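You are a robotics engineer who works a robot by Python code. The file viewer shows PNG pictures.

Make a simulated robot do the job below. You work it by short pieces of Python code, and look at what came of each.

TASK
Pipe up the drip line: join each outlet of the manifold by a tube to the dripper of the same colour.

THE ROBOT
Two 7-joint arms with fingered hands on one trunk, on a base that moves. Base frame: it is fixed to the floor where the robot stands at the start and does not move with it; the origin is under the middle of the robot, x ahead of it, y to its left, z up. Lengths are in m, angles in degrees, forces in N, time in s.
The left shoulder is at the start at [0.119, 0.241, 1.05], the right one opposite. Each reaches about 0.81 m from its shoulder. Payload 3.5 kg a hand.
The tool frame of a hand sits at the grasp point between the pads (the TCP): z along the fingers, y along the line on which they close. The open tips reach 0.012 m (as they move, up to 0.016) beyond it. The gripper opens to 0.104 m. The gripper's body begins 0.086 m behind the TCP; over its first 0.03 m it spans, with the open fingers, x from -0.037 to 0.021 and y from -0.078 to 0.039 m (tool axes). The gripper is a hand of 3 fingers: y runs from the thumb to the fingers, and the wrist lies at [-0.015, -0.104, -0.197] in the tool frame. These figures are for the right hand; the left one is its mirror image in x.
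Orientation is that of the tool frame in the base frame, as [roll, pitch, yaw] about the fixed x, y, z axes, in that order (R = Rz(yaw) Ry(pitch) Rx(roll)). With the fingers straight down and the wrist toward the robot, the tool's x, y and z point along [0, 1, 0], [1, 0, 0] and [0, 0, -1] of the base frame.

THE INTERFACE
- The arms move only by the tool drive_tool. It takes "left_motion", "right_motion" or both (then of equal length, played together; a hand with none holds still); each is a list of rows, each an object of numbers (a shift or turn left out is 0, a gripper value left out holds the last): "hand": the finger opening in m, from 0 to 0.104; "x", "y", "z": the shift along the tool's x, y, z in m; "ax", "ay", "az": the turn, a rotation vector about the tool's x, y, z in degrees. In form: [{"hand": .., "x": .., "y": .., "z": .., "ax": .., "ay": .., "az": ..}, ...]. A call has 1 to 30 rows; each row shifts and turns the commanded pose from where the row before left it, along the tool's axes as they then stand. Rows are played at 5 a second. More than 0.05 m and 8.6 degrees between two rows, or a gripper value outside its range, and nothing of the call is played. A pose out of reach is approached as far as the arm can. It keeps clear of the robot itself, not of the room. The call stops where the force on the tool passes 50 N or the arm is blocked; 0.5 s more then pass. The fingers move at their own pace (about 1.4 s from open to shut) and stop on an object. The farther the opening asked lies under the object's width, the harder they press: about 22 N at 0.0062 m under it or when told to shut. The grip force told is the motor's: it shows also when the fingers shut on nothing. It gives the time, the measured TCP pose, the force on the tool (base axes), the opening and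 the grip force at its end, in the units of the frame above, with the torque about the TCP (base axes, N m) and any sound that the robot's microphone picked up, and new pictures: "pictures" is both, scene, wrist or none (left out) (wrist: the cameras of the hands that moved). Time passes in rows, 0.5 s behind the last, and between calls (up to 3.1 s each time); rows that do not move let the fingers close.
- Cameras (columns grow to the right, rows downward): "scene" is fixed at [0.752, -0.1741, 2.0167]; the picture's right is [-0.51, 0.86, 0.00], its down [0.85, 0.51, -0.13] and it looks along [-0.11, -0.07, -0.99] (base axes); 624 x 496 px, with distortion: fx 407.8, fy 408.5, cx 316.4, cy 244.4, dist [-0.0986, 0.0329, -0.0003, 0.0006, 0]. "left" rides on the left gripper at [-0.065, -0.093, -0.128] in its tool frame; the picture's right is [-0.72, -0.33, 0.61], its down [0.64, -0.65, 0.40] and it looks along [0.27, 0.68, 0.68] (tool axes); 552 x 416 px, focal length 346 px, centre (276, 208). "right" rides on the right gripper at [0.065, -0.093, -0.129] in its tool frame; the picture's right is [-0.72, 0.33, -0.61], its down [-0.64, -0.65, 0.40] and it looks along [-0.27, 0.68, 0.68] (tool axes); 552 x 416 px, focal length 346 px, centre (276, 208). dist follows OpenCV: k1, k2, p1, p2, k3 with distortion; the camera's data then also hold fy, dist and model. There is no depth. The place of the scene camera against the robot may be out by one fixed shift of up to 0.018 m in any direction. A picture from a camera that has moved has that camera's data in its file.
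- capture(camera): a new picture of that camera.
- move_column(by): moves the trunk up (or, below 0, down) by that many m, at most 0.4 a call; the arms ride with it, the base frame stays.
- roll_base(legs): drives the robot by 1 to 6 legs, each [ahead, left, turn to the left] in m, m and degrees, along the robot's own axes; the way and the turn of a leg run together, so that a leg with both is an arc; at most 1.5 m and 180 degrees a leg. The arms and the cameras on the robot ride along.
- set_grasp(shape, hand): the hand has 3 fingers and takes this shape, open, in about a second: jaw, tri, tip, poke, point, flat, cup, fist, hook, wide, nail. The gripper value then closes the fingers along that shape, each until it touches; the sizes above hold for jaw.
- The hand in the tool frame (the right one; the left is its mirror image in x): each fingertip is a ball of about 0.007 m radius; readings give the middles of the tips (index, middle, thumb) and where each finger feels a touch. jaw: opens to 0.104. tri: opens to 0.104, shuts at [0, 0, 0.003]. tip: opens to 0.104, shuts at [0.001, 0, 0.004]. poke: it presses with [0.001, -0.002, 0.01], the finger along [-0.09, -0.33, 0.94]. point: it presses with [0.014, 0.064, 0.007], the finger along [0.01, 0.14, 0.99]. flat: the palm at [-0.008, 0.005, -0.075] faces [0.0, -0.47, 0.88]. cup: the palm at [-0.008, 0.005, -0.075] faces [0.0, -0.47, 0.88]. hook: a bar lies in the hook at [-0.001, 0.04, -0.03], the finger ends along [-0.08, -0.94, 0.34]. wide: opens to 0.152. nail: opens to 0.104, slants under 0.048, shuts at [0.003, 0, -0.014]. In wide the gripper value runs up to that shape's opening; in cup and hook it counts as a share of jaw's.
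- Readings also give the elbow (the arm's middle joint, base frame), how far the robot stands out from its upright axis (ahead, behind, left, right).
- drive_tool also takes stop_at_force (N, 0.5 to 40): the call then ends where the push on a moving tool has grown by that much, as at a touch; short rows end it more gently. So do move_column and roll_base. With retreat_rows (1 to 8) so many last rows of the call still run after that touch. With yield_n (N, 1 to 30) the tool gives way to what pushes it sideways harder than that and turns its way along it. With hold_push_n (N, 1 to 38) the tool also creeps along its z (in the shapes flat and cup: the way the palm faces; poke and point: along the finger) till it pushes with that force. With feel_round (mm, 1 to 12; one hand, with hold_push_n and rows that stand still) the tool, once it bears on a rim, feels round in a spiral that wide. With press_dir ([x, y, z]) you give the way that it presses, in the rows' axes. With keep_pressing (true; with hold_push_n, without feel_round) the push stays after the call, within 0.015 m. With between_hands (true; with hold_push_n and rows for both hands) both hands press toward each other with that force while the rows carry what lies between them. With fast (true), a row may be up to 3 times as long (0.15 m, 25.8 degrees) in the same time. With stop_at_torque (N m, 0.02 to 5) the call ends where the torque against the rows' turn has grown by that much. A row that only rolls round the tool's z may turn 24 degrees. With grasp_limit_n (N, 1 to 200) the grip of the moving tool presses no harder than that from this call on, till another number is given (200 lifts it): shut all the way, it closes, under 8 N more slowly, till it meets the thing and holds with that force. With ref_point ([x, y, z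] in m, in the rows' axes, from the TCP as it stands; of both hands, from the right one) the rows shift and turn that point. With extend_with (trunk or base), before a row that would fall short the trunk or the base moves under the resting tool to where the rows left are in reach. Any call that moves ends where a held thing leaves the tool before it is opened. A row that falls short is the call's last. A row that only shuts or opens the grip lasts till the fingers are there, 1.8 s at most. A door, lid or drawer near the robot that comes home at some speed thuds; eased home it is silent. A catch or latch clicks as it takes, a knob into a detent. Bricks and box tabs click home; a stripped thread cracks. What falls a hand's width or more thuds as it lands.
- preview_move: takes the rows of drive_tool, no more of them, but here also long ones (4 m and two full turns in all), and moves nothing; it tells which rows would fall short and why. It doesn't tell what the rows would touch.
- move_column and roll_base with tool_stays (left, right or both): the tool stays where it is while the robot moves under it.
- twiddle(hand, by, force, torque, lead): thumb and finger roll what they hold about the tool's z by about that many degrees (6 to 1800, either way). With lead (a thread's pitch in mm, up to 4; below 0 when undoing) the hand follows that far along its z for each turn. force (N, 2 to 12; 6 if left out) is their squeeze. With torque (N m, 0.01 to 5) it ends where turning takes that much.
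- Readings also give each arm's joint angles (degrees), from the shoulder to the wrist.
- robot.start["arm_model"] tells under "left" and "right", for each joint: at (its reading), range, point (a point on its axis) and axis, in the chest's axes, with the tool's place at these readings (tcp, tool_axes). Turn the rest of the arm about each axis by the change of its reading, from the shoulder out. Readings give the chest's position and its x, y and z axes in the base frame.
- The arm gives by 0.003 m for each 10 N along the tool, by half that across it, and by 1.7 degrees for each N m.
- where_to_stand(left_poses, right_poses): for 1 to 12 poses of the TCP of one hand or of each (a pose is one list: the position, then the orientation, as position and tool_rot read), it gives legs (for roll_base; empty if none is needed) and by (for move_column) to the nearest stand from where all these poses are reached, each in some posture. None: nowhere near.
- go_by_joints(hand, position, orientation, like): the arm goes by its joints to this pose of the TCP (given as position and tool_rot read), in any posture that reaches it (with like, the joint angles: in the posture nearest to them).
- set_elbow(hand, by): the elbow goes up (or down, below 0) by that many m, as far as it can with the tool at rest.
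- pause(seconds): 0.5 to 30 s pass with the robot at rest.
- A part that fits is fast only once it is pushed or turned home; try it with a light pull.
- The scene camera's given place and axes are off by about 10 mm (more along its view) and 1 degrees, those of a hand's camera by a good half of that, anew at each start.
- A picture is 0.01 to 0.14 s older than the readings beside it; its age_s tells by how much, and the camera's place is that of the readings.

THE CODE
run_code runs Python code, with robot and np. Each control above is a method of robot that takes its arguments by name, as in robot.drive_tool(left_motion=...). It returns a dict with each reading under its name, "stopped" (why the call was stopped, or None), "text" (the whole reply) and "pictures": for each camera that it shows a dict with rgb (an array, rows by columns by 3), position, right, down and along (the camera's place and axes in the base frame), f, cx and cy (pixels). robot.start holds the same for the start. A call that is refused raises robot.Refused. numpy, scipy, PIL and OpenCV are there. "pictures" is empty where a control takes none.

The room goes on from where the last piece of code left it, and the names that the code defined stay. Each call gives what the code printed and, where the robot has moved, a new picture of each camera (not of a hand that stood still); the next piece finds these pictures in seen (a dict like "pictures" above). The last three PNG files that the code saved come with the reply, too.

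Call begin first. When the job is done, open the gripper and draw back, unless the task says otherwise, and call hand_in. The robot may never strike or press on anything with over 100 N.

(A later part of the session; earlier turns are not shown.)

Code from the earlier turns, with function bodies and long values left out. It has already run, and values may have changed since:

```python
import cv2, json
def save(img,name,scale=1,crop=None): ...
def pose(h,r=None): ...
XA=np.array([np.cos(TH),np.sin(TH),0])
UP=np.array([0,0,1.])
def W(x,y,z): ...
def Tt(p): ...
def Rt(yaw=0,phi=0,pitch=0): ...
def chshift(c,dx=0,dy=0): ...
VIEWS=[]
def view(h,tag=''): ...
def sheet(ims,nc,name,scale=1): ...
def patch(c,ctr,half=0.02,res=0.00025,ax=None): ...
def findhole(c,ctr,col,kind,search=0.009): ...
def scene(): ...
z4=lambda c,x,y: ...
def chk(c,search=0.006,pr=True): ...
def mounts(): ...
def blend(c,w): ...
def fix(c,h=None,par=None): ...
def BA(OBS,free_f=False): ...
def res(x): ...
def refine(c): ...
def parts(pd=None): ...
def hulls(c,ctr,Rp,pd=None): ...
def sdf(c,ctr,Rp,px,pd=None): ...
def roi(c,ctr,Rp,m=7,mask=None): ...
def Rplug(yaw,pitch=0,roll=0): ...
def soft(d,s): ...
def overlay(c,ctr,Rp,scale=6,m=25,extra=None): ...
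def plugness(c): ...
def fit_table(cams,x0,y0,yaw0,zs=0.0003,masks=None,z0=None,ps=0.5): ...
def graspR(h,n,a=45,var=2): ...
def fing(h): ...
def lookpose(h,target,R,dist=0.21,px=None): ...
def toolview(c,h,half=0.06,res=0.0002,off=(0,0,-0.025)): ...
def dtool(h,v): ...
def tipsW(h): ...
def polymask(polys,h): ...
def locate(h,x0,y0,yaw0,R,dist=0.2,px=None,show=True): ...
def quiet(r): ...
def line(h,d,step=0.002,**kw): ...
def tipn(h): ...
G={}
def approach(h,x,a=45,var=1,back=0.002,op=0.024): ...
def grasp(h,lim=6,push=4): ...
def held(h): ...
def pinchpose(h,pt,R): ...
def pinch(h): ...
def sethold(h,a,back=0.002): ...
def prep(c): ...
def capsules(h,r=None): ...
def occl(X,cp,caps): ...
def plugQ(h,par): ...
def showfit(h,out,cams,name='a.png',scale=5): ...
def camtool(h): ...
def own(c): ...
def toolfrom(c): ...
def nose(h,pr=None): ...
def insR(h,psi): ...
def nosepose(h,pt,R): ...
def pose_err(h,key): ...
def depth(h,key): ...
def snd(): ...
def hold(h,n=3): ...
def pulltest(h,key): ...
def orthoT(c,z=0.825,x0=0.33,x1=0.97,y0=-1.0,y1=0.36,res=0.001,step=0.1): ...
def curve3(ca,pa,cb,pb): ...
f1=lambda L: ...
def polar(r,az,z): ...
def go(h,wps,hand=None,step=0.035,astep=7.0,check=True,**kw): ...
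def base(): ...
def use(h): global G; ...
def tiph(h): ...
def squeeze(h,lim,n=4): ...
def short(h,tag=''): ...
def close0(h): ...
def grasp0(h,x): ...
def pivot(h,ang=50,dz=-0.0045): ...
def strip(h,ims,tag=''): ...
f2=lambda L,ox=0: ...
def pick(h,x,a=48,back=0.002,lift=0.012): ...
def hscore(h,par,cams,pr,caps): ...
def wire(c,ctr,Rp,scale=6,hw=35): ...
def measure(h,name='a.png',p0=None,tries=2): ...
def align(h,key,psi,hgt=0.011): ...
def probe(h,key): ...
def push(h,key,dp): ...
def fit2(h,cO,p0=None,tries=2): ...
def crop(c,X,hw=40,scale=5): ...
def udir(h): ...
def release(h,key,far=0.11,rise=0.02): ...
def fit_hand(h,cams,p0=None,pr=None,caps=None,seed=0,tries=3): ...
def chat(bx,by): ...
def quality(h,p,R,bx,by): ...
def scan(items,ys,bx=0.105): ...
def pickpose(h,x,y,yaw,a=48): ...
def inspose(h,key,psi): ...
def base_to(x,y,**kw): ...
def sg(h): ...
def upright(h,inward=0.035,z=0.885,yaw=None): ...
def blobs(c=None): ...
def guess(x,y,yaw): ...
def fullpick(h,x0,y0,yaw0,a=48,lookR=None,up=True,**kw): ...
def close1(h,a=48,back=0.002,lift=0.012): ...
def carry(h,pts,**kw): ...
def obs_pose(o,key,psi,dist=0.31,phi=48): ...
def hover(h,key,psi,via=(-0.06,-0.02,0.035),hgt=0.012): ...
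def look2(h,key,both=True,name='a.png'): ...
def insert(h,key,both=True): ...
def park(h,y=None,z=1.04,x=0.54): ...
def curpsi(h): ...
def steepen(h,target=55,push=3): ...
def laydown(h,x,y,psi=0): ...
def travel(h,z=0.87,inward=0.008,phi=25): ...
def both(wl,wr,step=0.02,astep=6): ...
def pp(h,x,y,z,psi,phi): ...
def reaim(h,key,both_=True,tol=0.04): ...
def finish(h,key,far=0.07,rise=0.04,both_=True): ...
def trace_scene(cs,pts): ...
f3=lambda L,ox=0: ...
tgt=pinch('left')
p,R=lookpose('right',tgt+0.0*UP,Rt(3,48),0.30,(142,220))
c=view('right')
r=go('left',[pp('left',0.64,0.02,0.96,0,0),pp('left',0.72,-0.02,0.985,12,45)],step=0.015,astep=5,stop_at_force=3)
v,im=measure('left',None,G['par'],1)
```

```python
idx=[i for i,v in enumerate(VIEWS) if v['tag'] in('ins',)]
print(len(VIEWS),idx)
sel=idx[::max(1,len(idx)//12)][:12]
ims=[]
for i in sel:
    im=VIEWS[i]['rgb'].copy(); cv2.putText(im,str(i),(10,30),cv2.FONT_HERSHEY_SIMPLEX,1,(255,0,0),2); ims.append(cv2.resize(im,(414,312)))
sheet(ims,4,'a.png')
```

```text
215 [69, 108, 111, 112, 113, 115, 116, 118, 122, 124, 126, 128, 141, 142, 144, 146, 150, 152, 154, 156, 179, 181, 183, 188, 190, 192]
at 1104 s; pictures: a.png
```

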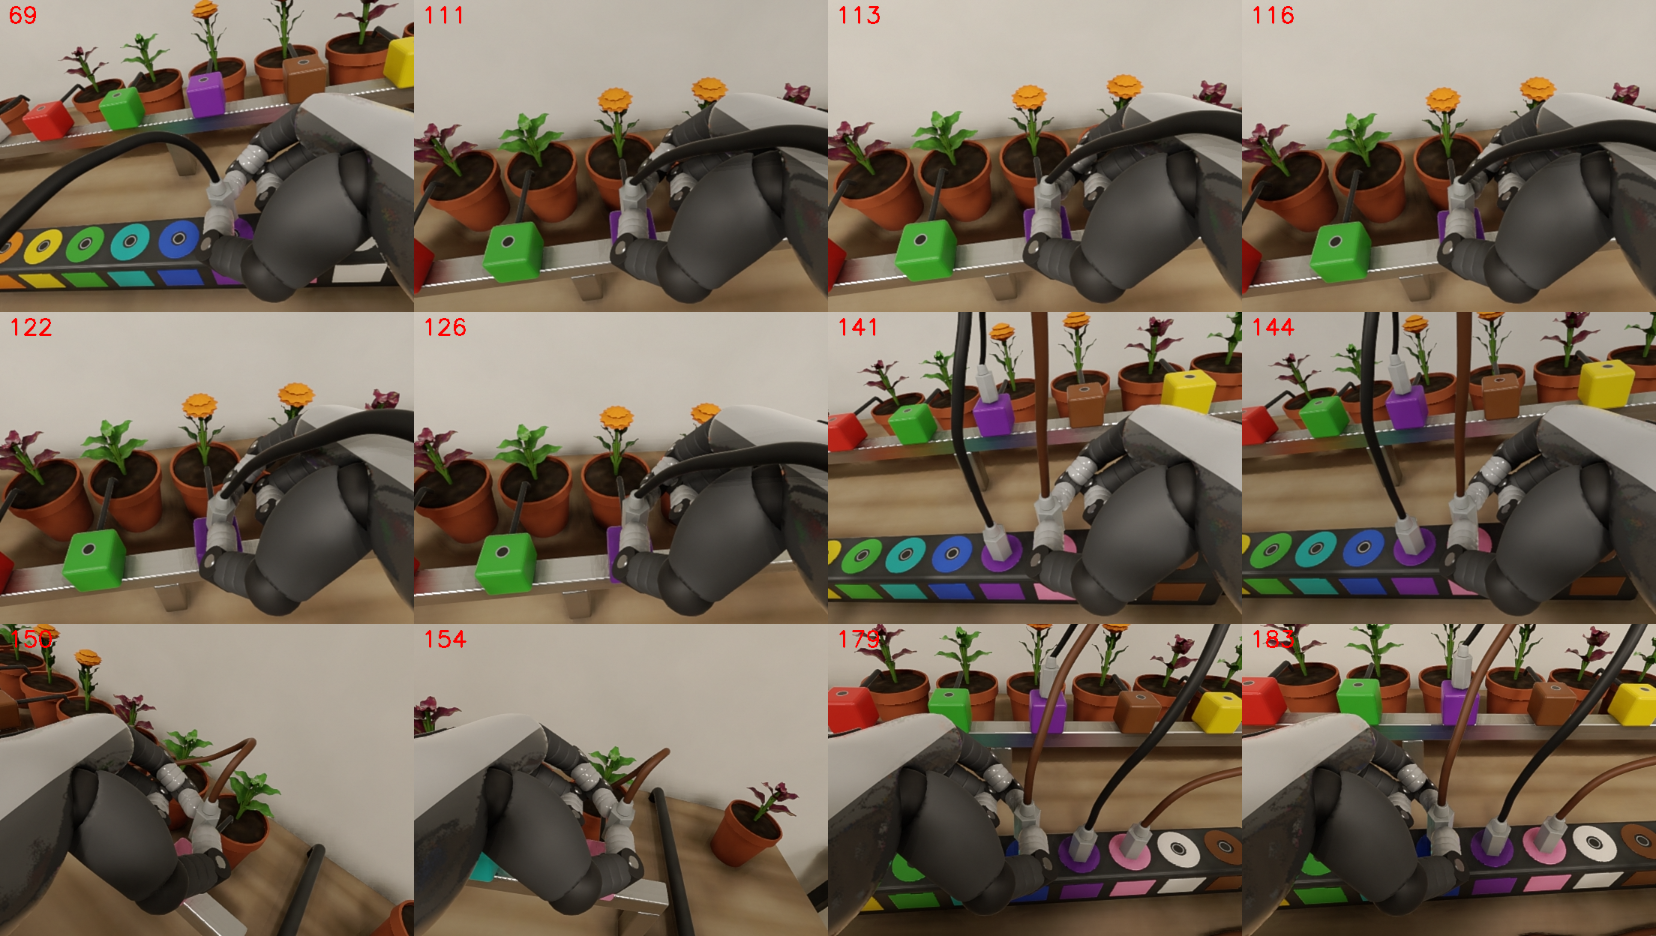

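```python
print([(i,VIEWS[i]['hand'],VIEWS[i]['tag']) for i in range(183,215)])
sel=[186,187,188,189,192,193,194,196,198,200,202,204]
ims=[]
for i in sel:
    im=VIEWS[i]['rgb'].copy(); cv2.putText(im,str(i),(10,30),cv2.FONT_HERSHEY_SIMPLEX,1,(255,0,0),2); ims.append(cv2.resize(im,(414,312)))
sheet(ims,4,'a.png')
```

```text
[(183, 'left', 'ins'), (184, 'right', 'obs'), (185, 'right', ''), (186, 'right', 'hand'), (187, 'right', 'hand'), (188, 'right', 'ins'), (189, 'left', 'obs'), (190, 'right', 'ins'), (191, 'left', 'obs'), (192, 'right', 'ins'), (193, 'left', 'obs'), (194, 'left', ''), (195, 'left', ''), (196, 'right', ''), (197, 'right', ''), (198, 'left', ''), (199, 'left', ''), (200, 'left', ''), (201, 'left', ''), (202, 'left', ''), (203, 'left', ''), (204, 'left', ''), (205, 'right', ''), (206, 'right', ''), (207, 'left', 'loc'), (208, 'left', ''), (209, 'left', 'hand'), (210, 'left', 'hand'), (211, 'left', ''), (212, 'right', ''), (213, 'right', ''), (214, 'left', 'hand')]
at 1104 s; pictures: a.png
```

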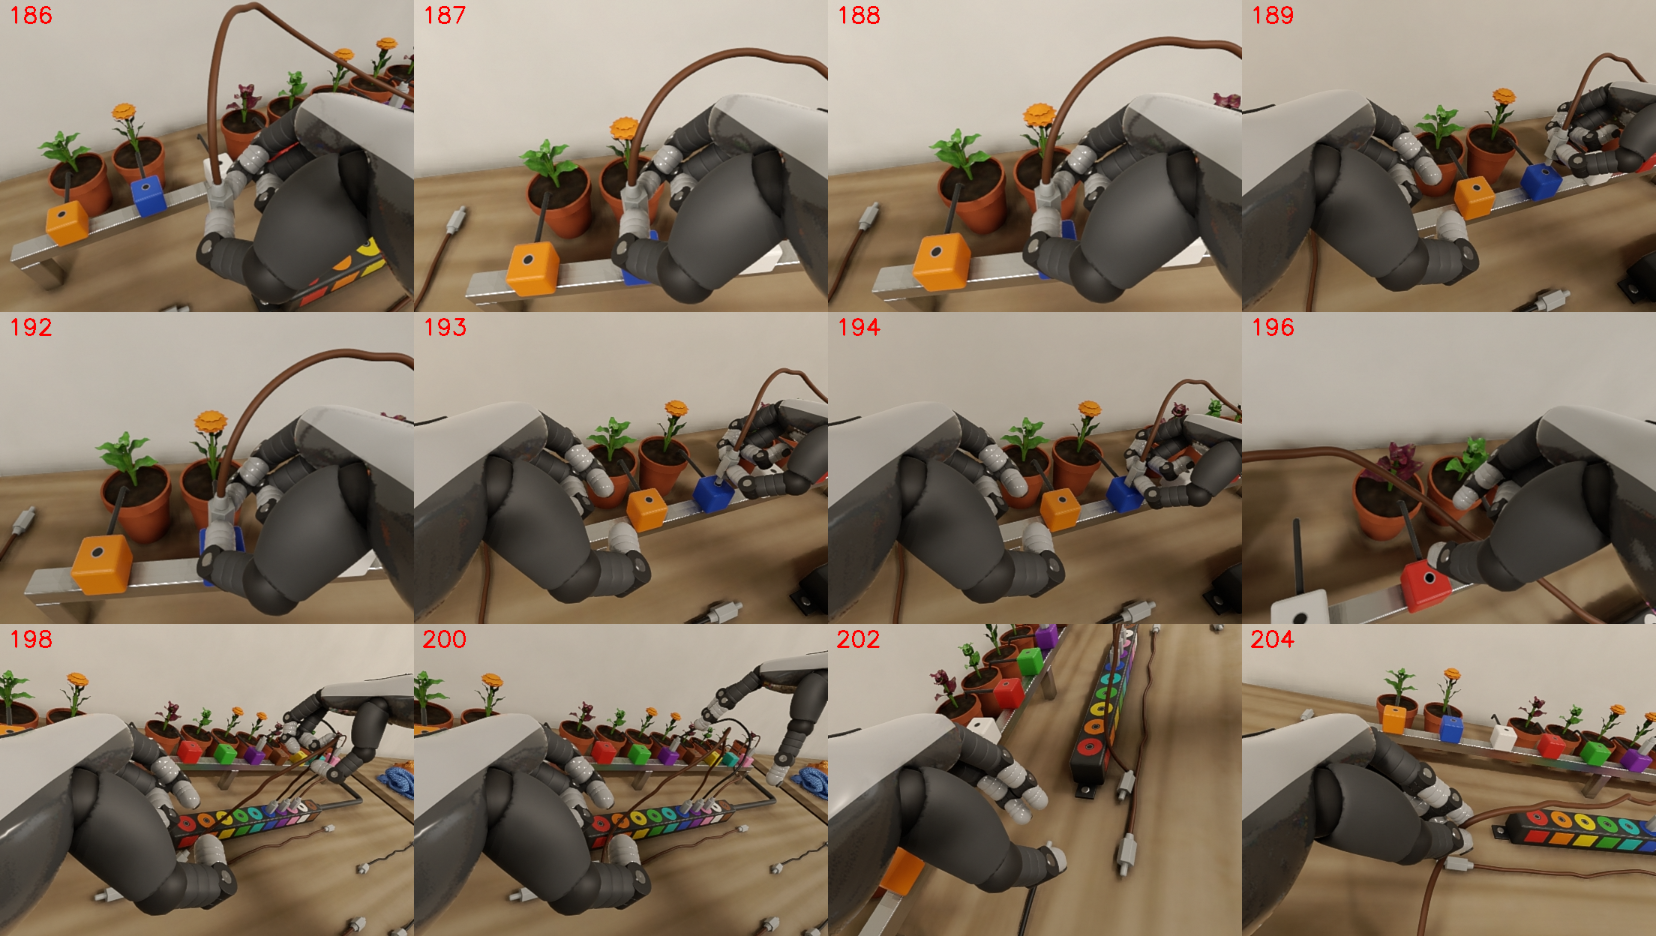

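```python
use('left')
r=go('left',[pp('left',0.66,0.01,0.96,7,0),pp('left',0.62,0.03,0.925,7,-42)],step=0.015,astep=5,stop_at_force=3)
print(r['stopped'],Tt(r['left_wrist_force']))
ims=[]
def rear(): 
    c=view('left'); return cv2.resize(c['rgb'][150:310,200:360],None,fx=2,fy=2,interpolation=cv2.INTER_CUBIC)
ims.append(rear())
u=W(-0.12,0.99,0.0)
for k in range(3):
    r=line('left',0.03*u,0.002,stop_at_force=3); r2=hold('left'); print(r['stopped'],Tt(pinch('left')),Tt(r2['left_wrist_force']).round(1),snd()); ims.append(rear())
    if r['stopped']: break
sheet(ims,len(ims),'a.png')
```

```text
None [ 0.0543 -0.3115 -1.2   ]
None [0.6147 0.0608 0.9259] [ 0.   0.1 -0.6] []
None [0.6122 0.0887 0.9257] [ 0.3 -1.3  0.5] []
stopped in row 9 (left hand): the force on the tool changed by as much as was asked; the commanded pose now lies on the row's line, as far along as the tool got [0.6107 0.1025 0.926 ] [ 0.5 -2.9  0.2] []
at 1121 s; pictures: scene, left, a.png
```

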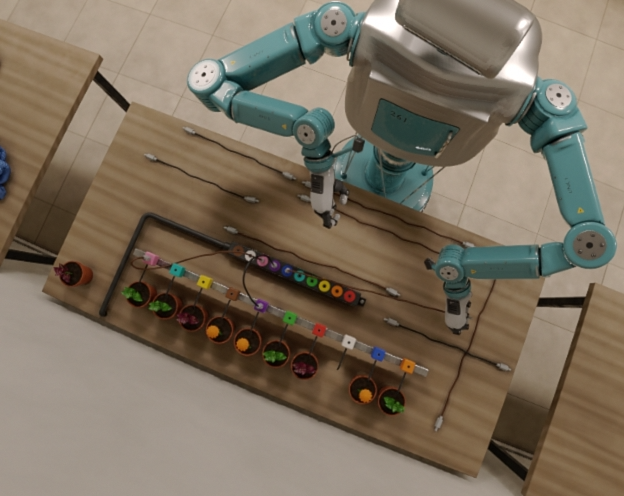

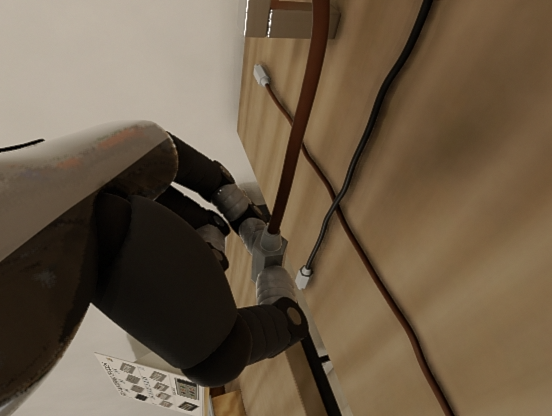

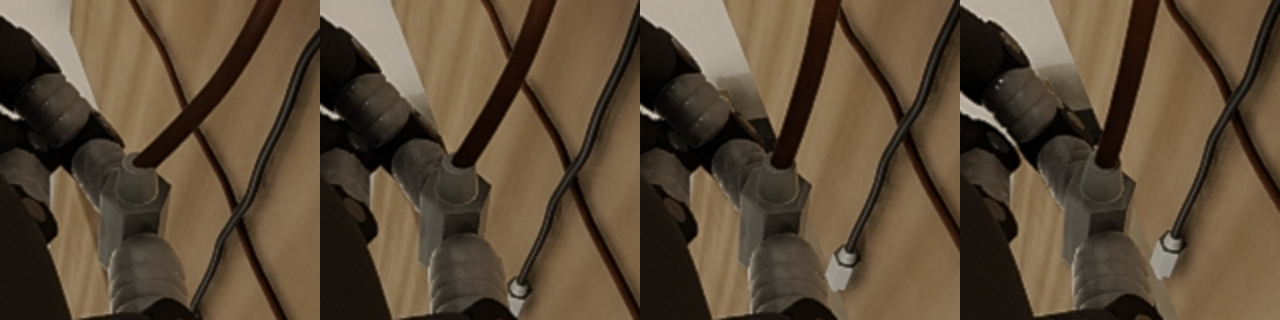

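```python
ims=[]
for w in [pp('left',0.615,0.06,0.93,7,-42),pp('left',0.63,0.04,0.94,7,-20),pp('left',0.66,0.01,0.96,7,5),pp('left',0.71,-0.02,0.985,12,45)]:
    r=go('left',[w],step=0.015,astep=5,stop_at_force=4); ims.append(rear())
    if r['stopped']: print(r['stopped']); break
sheet(ims,len(ims),'a.png')
```

```text
at 1131 s; pictures: scene, left, a.png
```

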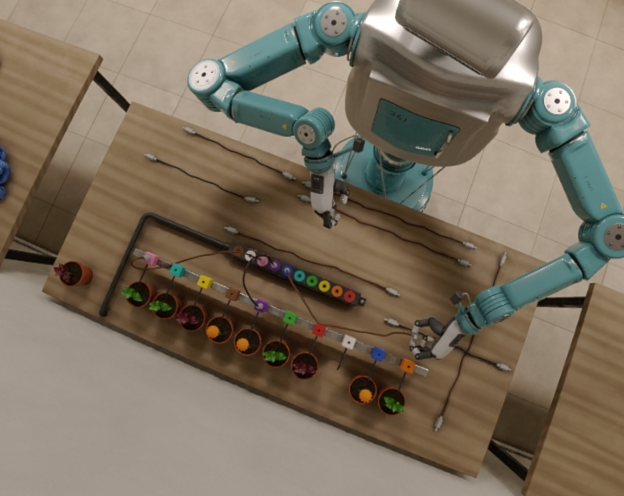

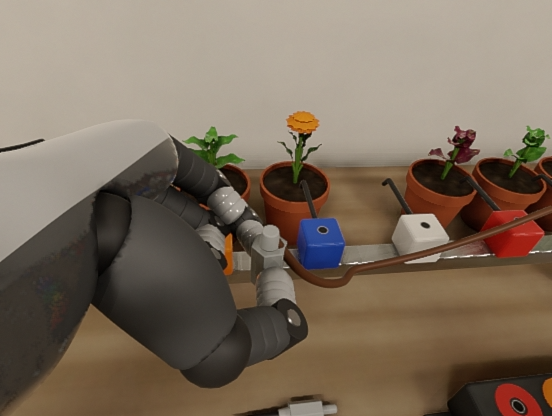

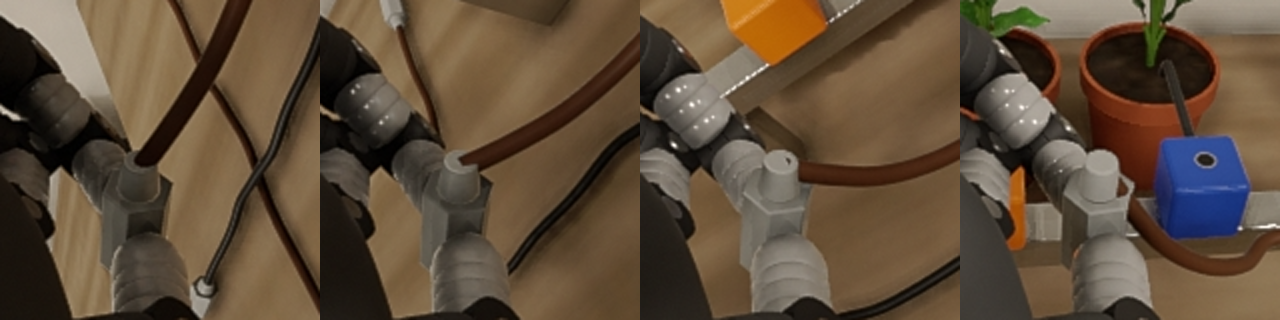

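```python
key=('D','blue')
hover('left',key,18,via=(-0.045,0.02,0.04))
p,R=obs_pose('right',key,3,0.29); print(Tt(p))
r=go('right',[(p+0.05*UP-0.04*XA,R),(p,R)],step=0.02,stop_at_force=3); print(r['stopped'])
look2('left',key,True)
```

```text
off target 0.0035 m 0.4 deg
19.5 [ 0.2 -0.5 -0.1] [41.5  1.   6.2]
off target 0.0031 m 0.3 deg
q [ 82.   35.4 -92.7  72.5  53.9 -20.7  94.8] margin 54.0
[ 0.7422 -0.2093  0.9735]
None
45.9 [ 0.4 -0.3 -0.5] [41.7  0.5 -0.3]
nose [-1.8 -3.  12.5] axis [-0.002 -0.007 -1.   ] holes [2, 2]
at 1147 s; pictures: scene, right, left, a.png
```

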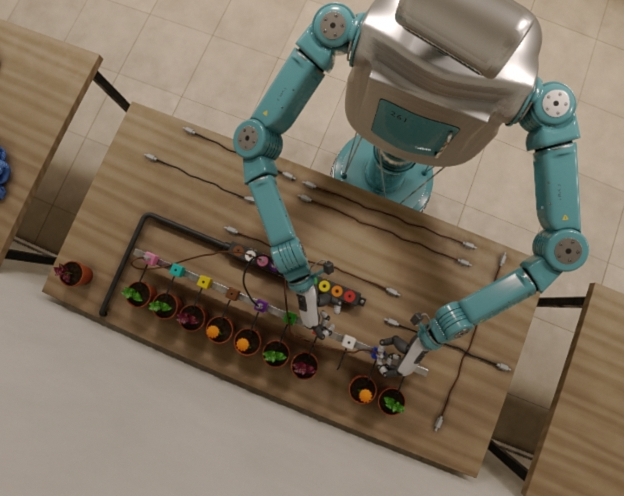

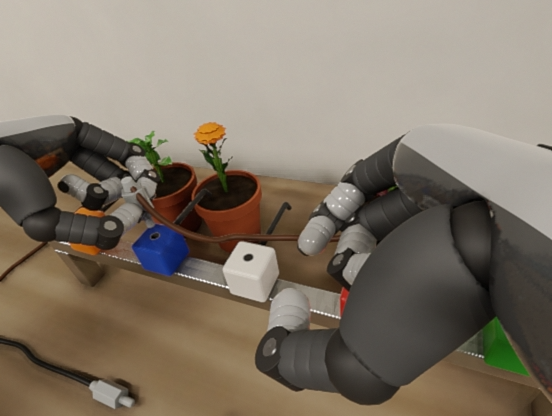

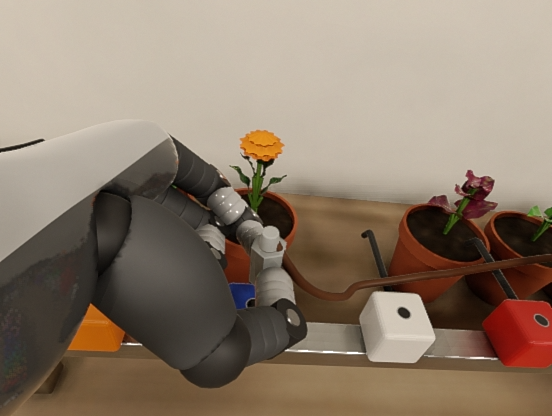

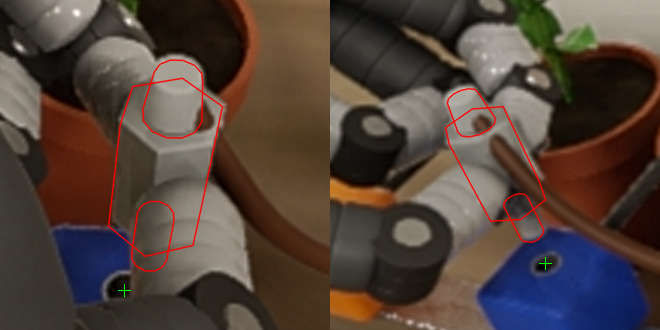

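```python
ok=finish('left',key,0.07,0.04)
```

```text
44.7 [ 0.9  0.4 -0.9] [43.1  2.1  0.7]
nose [1.6 0.3 4. ] axis [ 0.033 -0.018 -0.999] holes [1, 1]
45.0 [-0.5 -0.7 -0.4] [43.   2.5  4.9]
nose [-1.  -1.1  4. ] axis [ 0.039 -0.016 -0.999] holes [1, 1]
42.0 [ 1.1  0.5 -1. ] [43.2  1.9  1.6]
nose [1.1 1.2 3.5] axis [ 0.03  -0.023 -0.999] holes [1, 1]
probe True [-1.4 -0.3 -4.9] []
push False [  0.3   0.6 -16.3] [1.4 2.2 8.8] [('heard', 'snap')]
 l gap 24.2 touch [[-2.2, 6.1, -11.2], None, [-2.9, -8.4, -11.4]] g 21.5 Fz 8.8 h [115.8, 116.4]
snap True
pull: F 3.0 -> -3.9 depth -16.1 -> -12.4 []
released True
at 1168 s; pictures: scene, left, a.png
```

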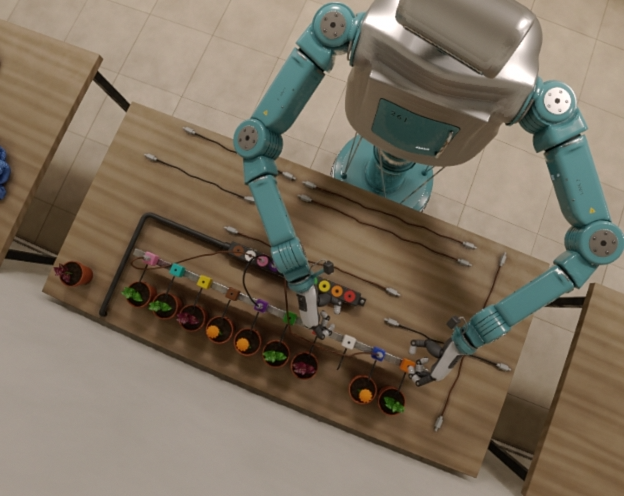

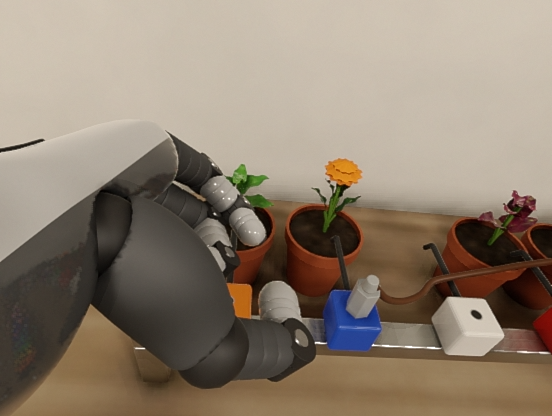

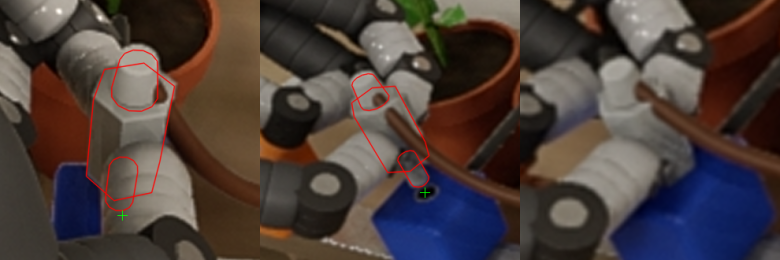

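```python
c0=view('right')
p,R=pose('right')
r=go('right',[(p+0.03*UP-0.02*XA,None),(p+0.08*UP-0.10*XA,None)],step=0.01,stop_at_force=2.5); print(r['stopped'])
c1=view('right'); c2=view('left')
sheet([c0['rgb'],c1['rgb']],2,'a.png')
```

```text
None
at 1173 s; pictures: scene, right, a.png
```

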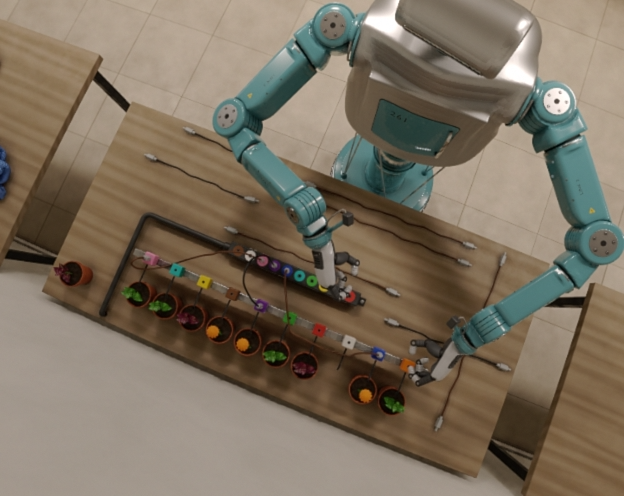

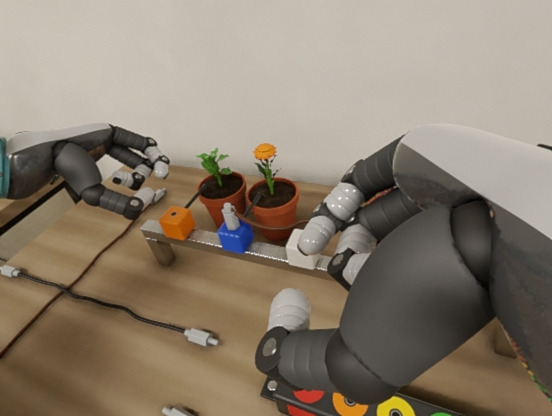

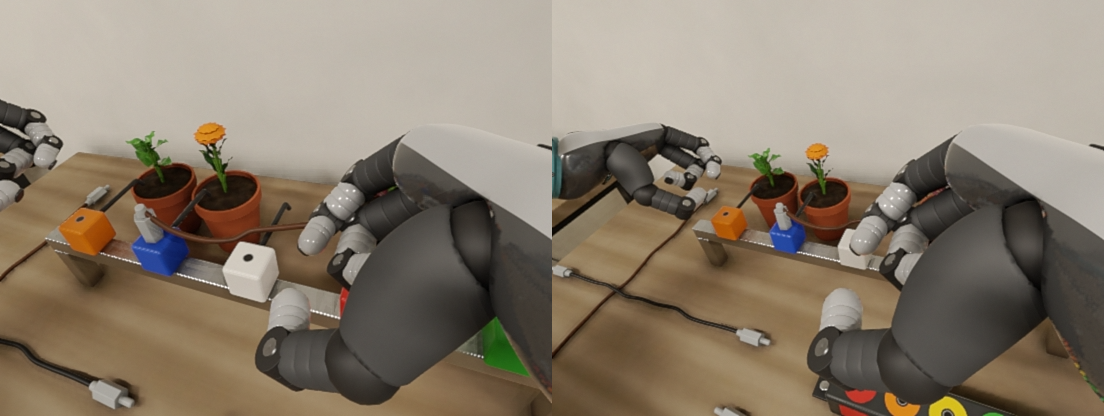

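```python
r=go('right',[(W(0.55,-0.35,1.10),Rt(0,30)),(W(0.52,-0.55,1.08),Rt(0,15))],step=0.025,stop_at_force=3); print(r['stopped'])
p,R=lookpose('left',W(0.73,-0.33,0.92),Rt(0,-45),0.36,(400,200)); print(Tt(p))
r=go('left',[(W(0.66,0.0,1.06),None),(p,R)],step=0.025,stop_at_force=3); print(r['stopped'])
cl=refine(fix(view('left'))); cs=scene()
save(orthoT(cs,z=0.92,x0=0.55,x1=0.97,y0=-0.9,y1=0.1,res=0.0008),'a.png')
save(cv2.resize(cl['rgb'],None,fx=2,fy=2,interpolation=cv2.INTER_CUBIC),'b.png')
```

```text
off target 0.0033 m 0.3 deg
None
[ 0.6248 -0.1605  0.9951]
None
at 1202 s; pictures: scene, right, left, a.png, b.png
```

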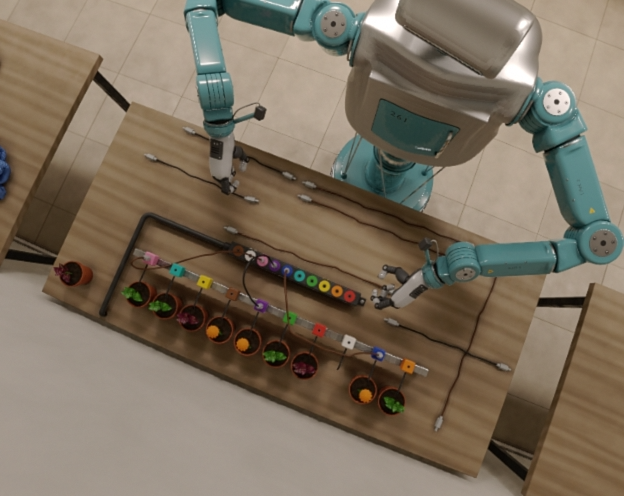

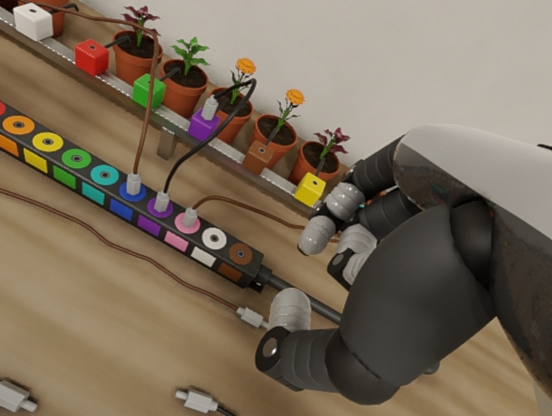

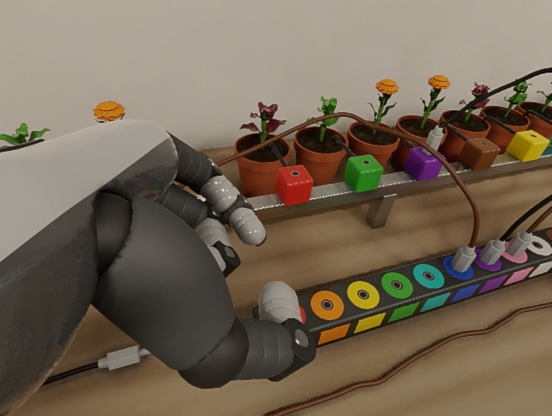

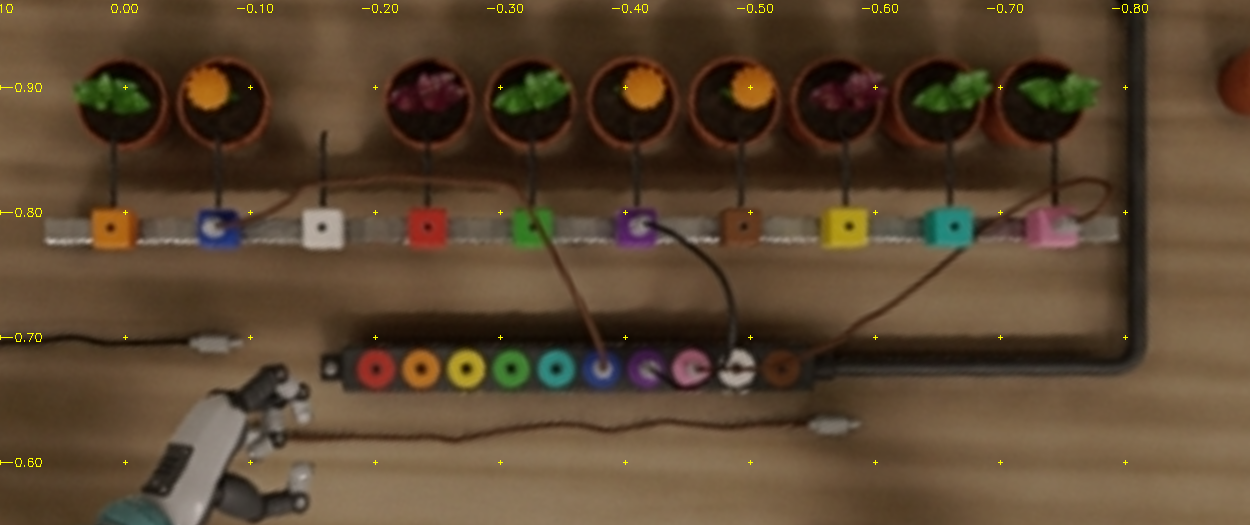

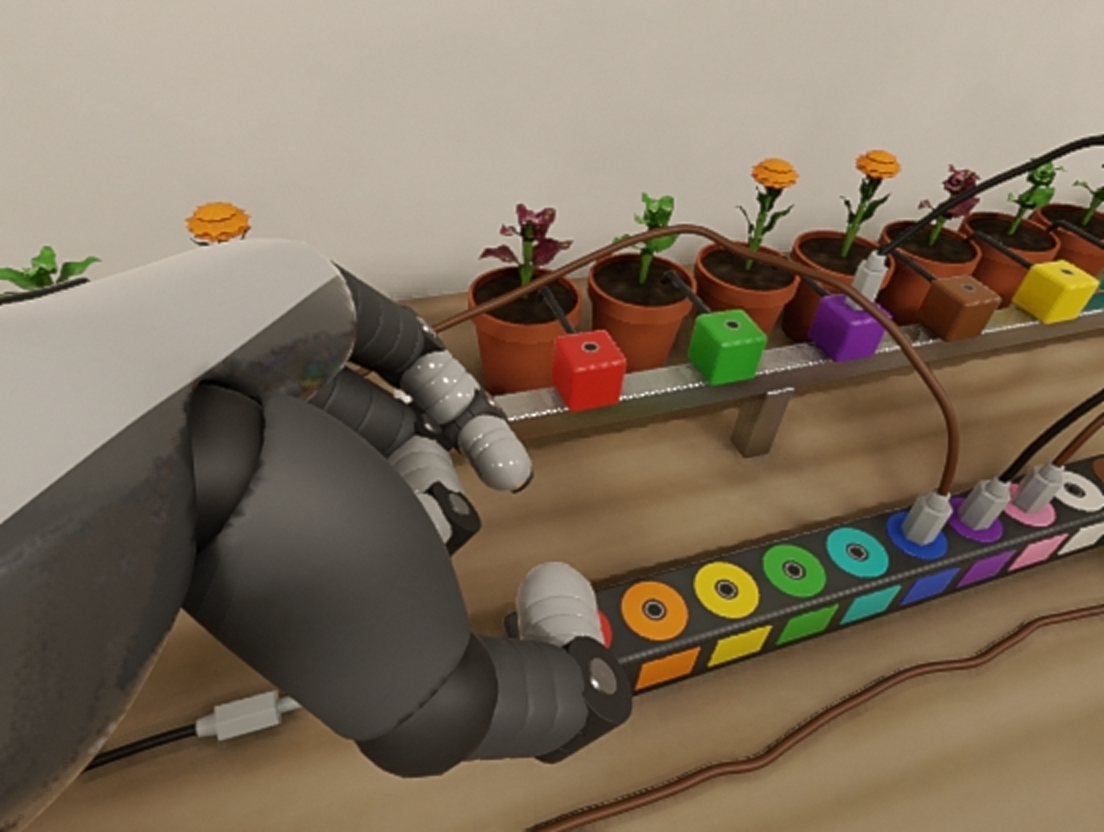

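```python
print([tuple(np.round(b,3)) for b in blobs()])
```

```text
[(np.float64(0.908), np.float64(0.172), np.float64(179.069)), (np.float64(0.783), np.float64(0.073), np.float64(91.03)), (np.float64(0.783), np.float64(-0.017), np.float64(89.654)), (np.float64(0.693), np.float64(0.293), np.float64(89.168)), (np.float64(0.693), np.float64(-0.052), np.float64(86.765)), (np.float64(0.664), np.float64(-0.507), np.float64(90.282)), (np.float64(0.515), np.float64(-0.573), np.float64(97.302)), (np.float64(0.508), np.float64(-0.919), np.float64(89.425)), (np.float64(0.45), np.float64(-0.424), np.float64(91.62)), (np.float64(0.396), np.float64(0.077), np.float64(93.362)), (np.float64(0.385), np.float64(-0.842), np.float64(87.114)), (np.float64(0.375), np.float64(0.132), np.float64(113.67))]
at 1202 s; pictures: none, as the robot has not moved
```

```python
items=[pickpose('left',0.398,0.085,90),pickpose('right',0.407,-0.36,-90),pickpose('left',0.453,0.084,90),pickpose('right',0.45,-0.426,-90)]
for bx in (0.1,0.05,0.0,-0.05):
    print('bx',bx); scan(items,[-0.25,-0.2,-0.15,-0.1],bx)
items=[inspose('left',('O','teal'),18),inspose('right',('D','teal'),-20)]
scan(items,[-0.6,-0.55,-0.5,-0.45,-0.4],0.1)
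```

```text
bx 0.1
-0.25 [18, 13, 16, 21]
-0.20 [23, 19, 19, 25]
-0.15 [27, 26, 24, 21]
-0.10 [22, 25, 22, 16]
bx 0.05
-0.25 [16, 13, 16, 21]
-0.20 [20, 19, 15, 19]
-0.15 [25, 25, 18, 15]
-0.10 [22, 22, 20, 15]
bx 0.0
-0.25 [16, 15, 19, 14]
-0.20 [15, 20, 15, 14]
-0.15 [19, 19, 14, 14]
-0.10 [21, 16, 14, 18]
bx -0.05
-0.25 [18, 12, 23, 13]
-0.20 [15, 13, 18, 14]
-0.15 [14, 13, 15, 17]
-0.10 [14, 14, 13, 22]
-0.60 [62, 36]
-0.55 [59, 41]
-0.50 [53, 46]
-0.45 [47, 44]
-0.40 [40, 40]
at 1202 s; pictures: none, as the robot has not moved
```

```python
r=go('left',[(W(0.56,0.0,1.05),Rt(0,-15))],step=0.025,stop_at_force=3); print(r['stopped'])
base_to(0.06,-0.15)
ok=fullpick('left',0.398,0.083,90,up=False) and travel('left')
```

```text
None
base [ 0.0587 -0.1501  0.55  ]
Traceback (most recent call last):
  File "code126", line 3, in <module>
    ok=fullpick('left',0.398,0.083,90,up=False) and travel('left')
       ~~~~~~~~^^^^^^^^^^^^^^^^^^^^^^^^^^^^^^^^
  File "code76", line 18, in fullpick
    x,c=locate(h,x0,y0,yaw0,Rt(yaw0+90*sg(h),0) if lookR is None else lookR,show=False); ims=[overlay(c,W(*x[:3]),Rplug(*x[3:]),3)]
        ~~~~~~^^^^^^^^^^^^^^^^^^^^^^^^^^^^^^^^^^^^^^^^^^^^^^^^^^^^^^^^^^^^^^^^^^^^^^^^^
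  File "code31", line 16, in locate
    go(h,[(p,R)]); upd(robot.pause(seconds=0.5))
    ~~^^^^^^^^^^^
  File "code50", line 6, in go
    if not t.startswith('every'): raise RuntimeError('preview: '+t[:400])
                                  ^^^^^^^^^^^^^^^^^^^^^^^^^^^^^^^^^^^^^^^
RuntimeError: preview: left hand would fall short: row 3, 4 (row 3: joint 4 at its end (1 is at the shoulder); short by 0.019 m and 1.0 degrees; the last pose is in reach with the trunk moved by 0.05 m; with extend_with the robot looks for a place from which the rows are in reach)
left fingertips at the last pose, as now bent (base frame): [[0.393, 0.185, 0.887], [0.366, 0.192, 0.92], [0.351, 0.178, 0.888]]
at 1211 s; pictures: scene, right, left
```

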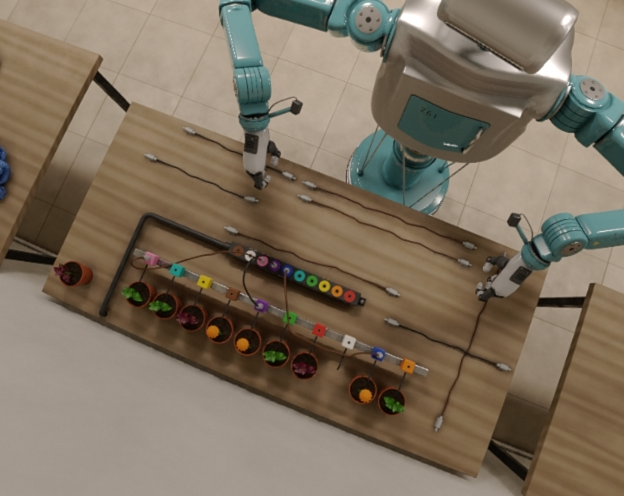

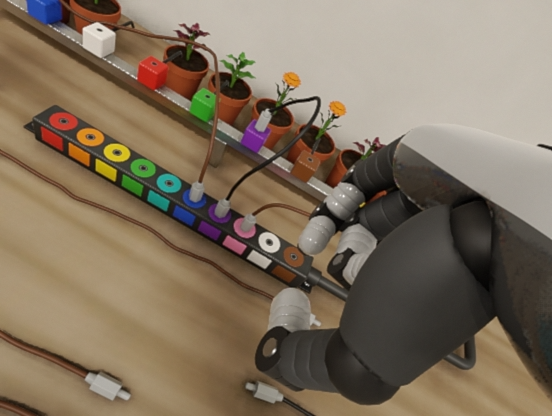

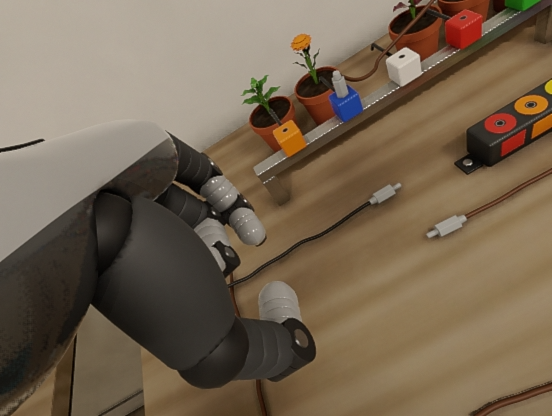

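```python
base_to(-0.01,-0.15)
ok=fullpick('left',0.398,0.083,90,up=False) and travel('left')
```

```text
base [-0.0083 -0.148   0.35  ]
plug [ 0.4006  0.0781  0.8268 90.7967 -0.1377 -2.2661] err 0.0058
elbow z 1.1167
down l gap 39.7 touch [None, None, [-8.0, -14.5, -7.3]] g 0.2 Fz 1.0 h [7.8, 9.1]
shut l gap 25.5 touch [[-1.8, 7.5, -9.4], None, [-2.9, -9.4, -10.2]] g 9.4 Fz 6.7 h [8.4, 9.9]
firm l gap 25.4 touch [[-1.4, 6.4, -10.1], None, [-0.5, -8.6, -8.9]] g 9.9 Fz -1.6 h [19.0, 20.1]
21.0 [ 2.6 -0.6 -2.2] [40.6  0.9 22.8]
left picked True
travel l gap 25.4 touch [[-0.2, 6.0, -10.9], None, [-2.4, -8.7, -10.5]] g 9.8 Fz 0.2 h [48.9, 50.2]
at 1229 s; pictures: scene, right, left, l.png
```

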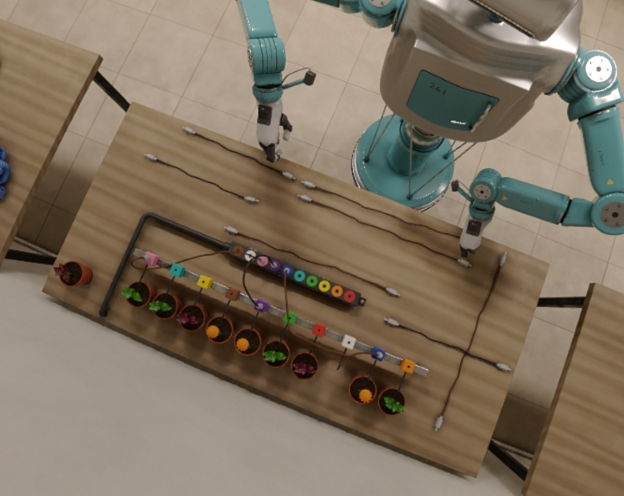

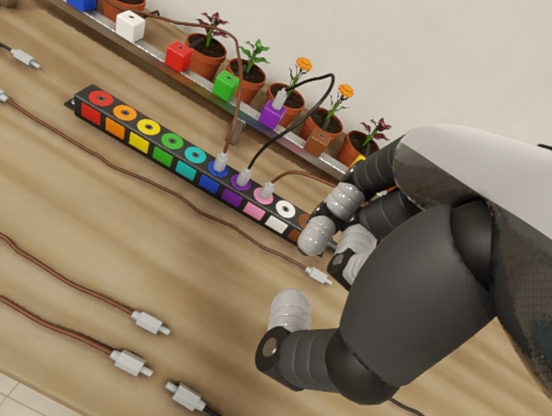

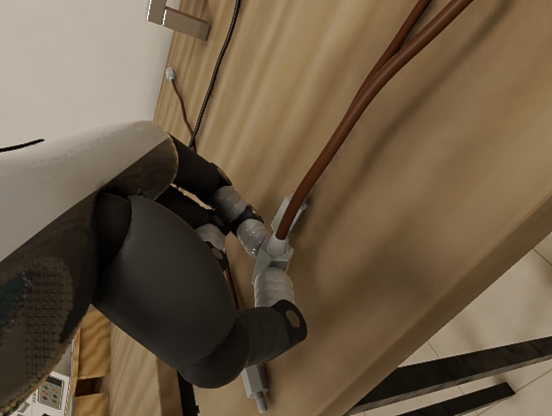

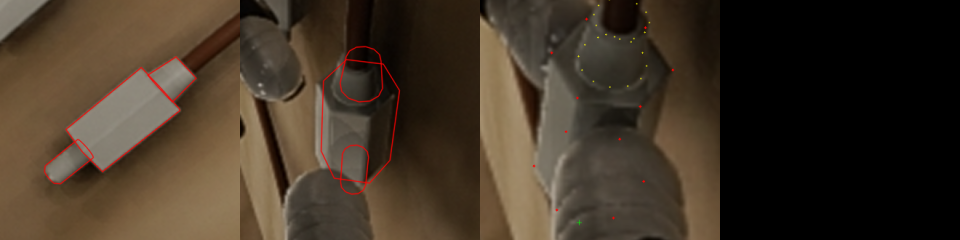

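```python
use('left'); print(Tt(pinch('left')))
r=go('left',[pp('left',0.40,0.155,0.87,0,-35)],step=0.012,stop_at_force=4); print(r['stopped'])
r=go('left',[pp('left',0.40,0.148,0.87,0,-30)],step=0.012)
v,im=measure('left',None,G['par'],1)
g=guess(0.407,-0.355,-90)
save(orthoT(scene()),'a.png')
```

```text
[0.4016 0.0673 0.8693]
None
21.7 [ 1.2 -0.9 -4. ] [37.5  0.7 10.2]
guess 0.405 -0.351 -88
at 1234 s; pictures: scene, left, a.png
```

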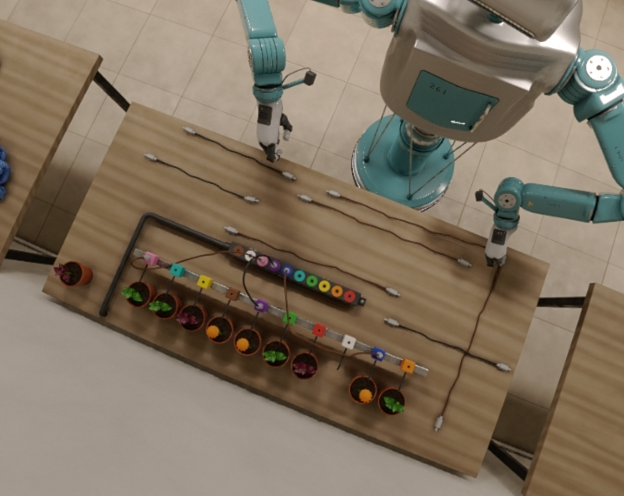

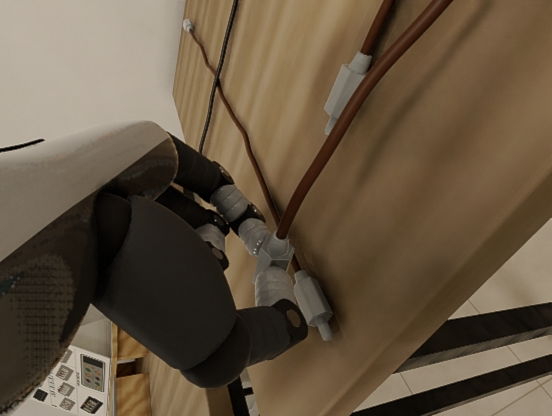

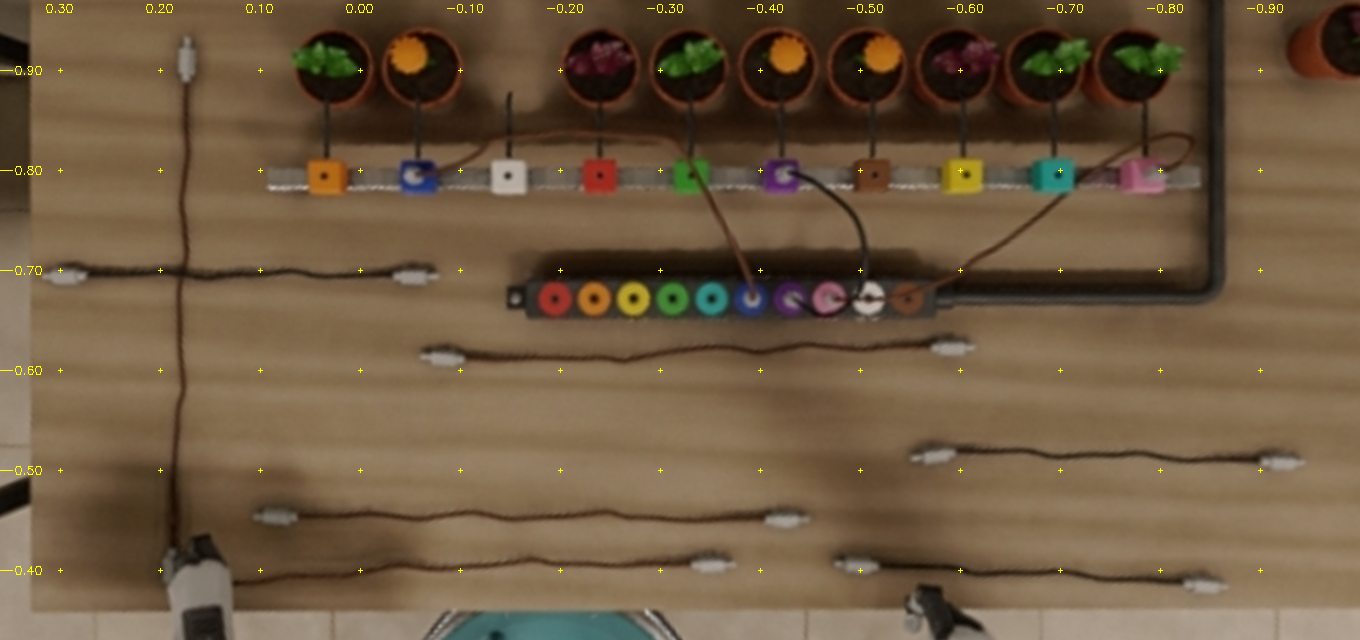

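```python
ok=fullpick('right',*g,up=False) and travel('right')
use('left'); v,im=measure('left','a.png',G['par'],1)
```

```text
plug [  0.4071  -0.3514   0.827  -88.3966  -0.1363   3.9769] err 0.0029
elbow z 1.1246
down r gap 37.8 touch [None, None, [8.0, -15.9, -8.4]] g 0.1 Fz 1.0 h [8.9, 9.6]
shut r gap 25.8 touch [[3.1, 8.0, -10.8], None, [1.9, -7.9, -11.5]] g 9.2 Fz 5.3 h [8.6, 10.0]
firm r gap 25.4 touch [[1.0, 5.8, -12.0], None, [3.3, -7.7, -10.5]] g 9.6 Fz 0.1 h [15.7, 18.3]
20.3 [ 1.7 -0.5 -2. ] [ 44.5   0.6 -13.5]
right picked True
travel r gap 25.4 touch [[0.7, 6.1, -11.6], None, [3.0, -8.5, -10.9]] g 10.8 Fz -0.9 h [50.1, 52.8]
21.1 [ 2.4 -1.  -3.9] [33.6 -0.   8.9]
at 1251 s; pictures: scene, right, r.png, a.png
```

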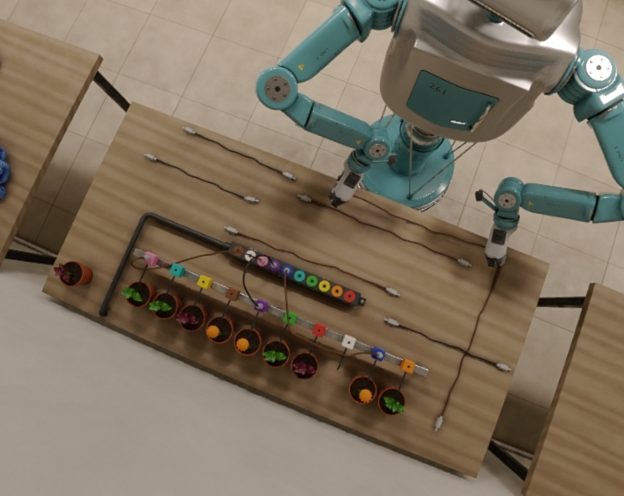

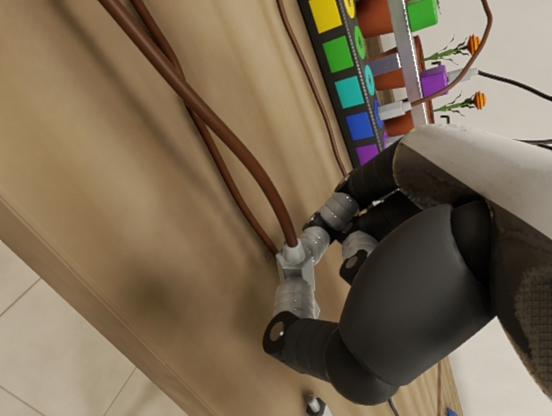

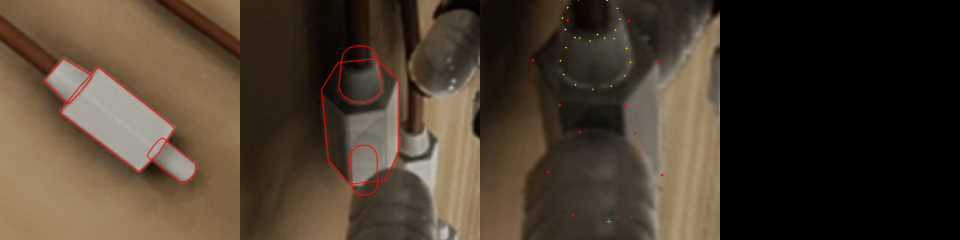

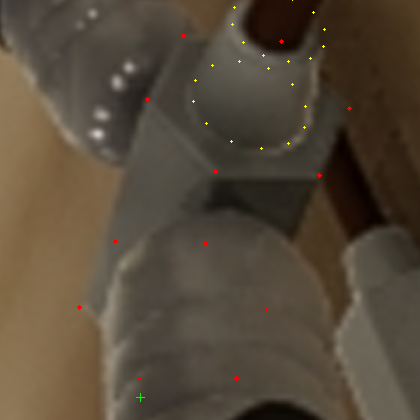

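```python
both(pp('left',0.54,0.04,0.87,0,-28),pp('right',0.54,-0.44,0.87,0,-28))
base_to(0.08,-0.20,tool_stays='both')
use('left'); v,im=measure('left',None,G['par'],1)
laydown('left',0.54,0.045)
ok=fullpick('left',0.54,0.045,90,up=False) and travel('left')
use('right'); v,im=measure('right',None,G['par'],1)
```

```text
base [ 0.0788 -0.2028  0.85  ]
19.6 [ 3.  -0.7 -3.9] [32.   0.2  9.7]
laid l gap 24.3 touch [[-2.7, 6.3, -12.1], None, [-2.2, -8.2, -10.3]] g 9.6 Fz -0.5 h [12.8, 13.6]
plug [ 0.5421  0.0549  0.8267 78.9583 -0.1864  0.0085] err 0.0178
left picked False
23.5 [ 0.8 -0.5 -2.1] [40.7 -0.1 -9.5]
at 1266 s; pictures: scene, right, left, l.png
```

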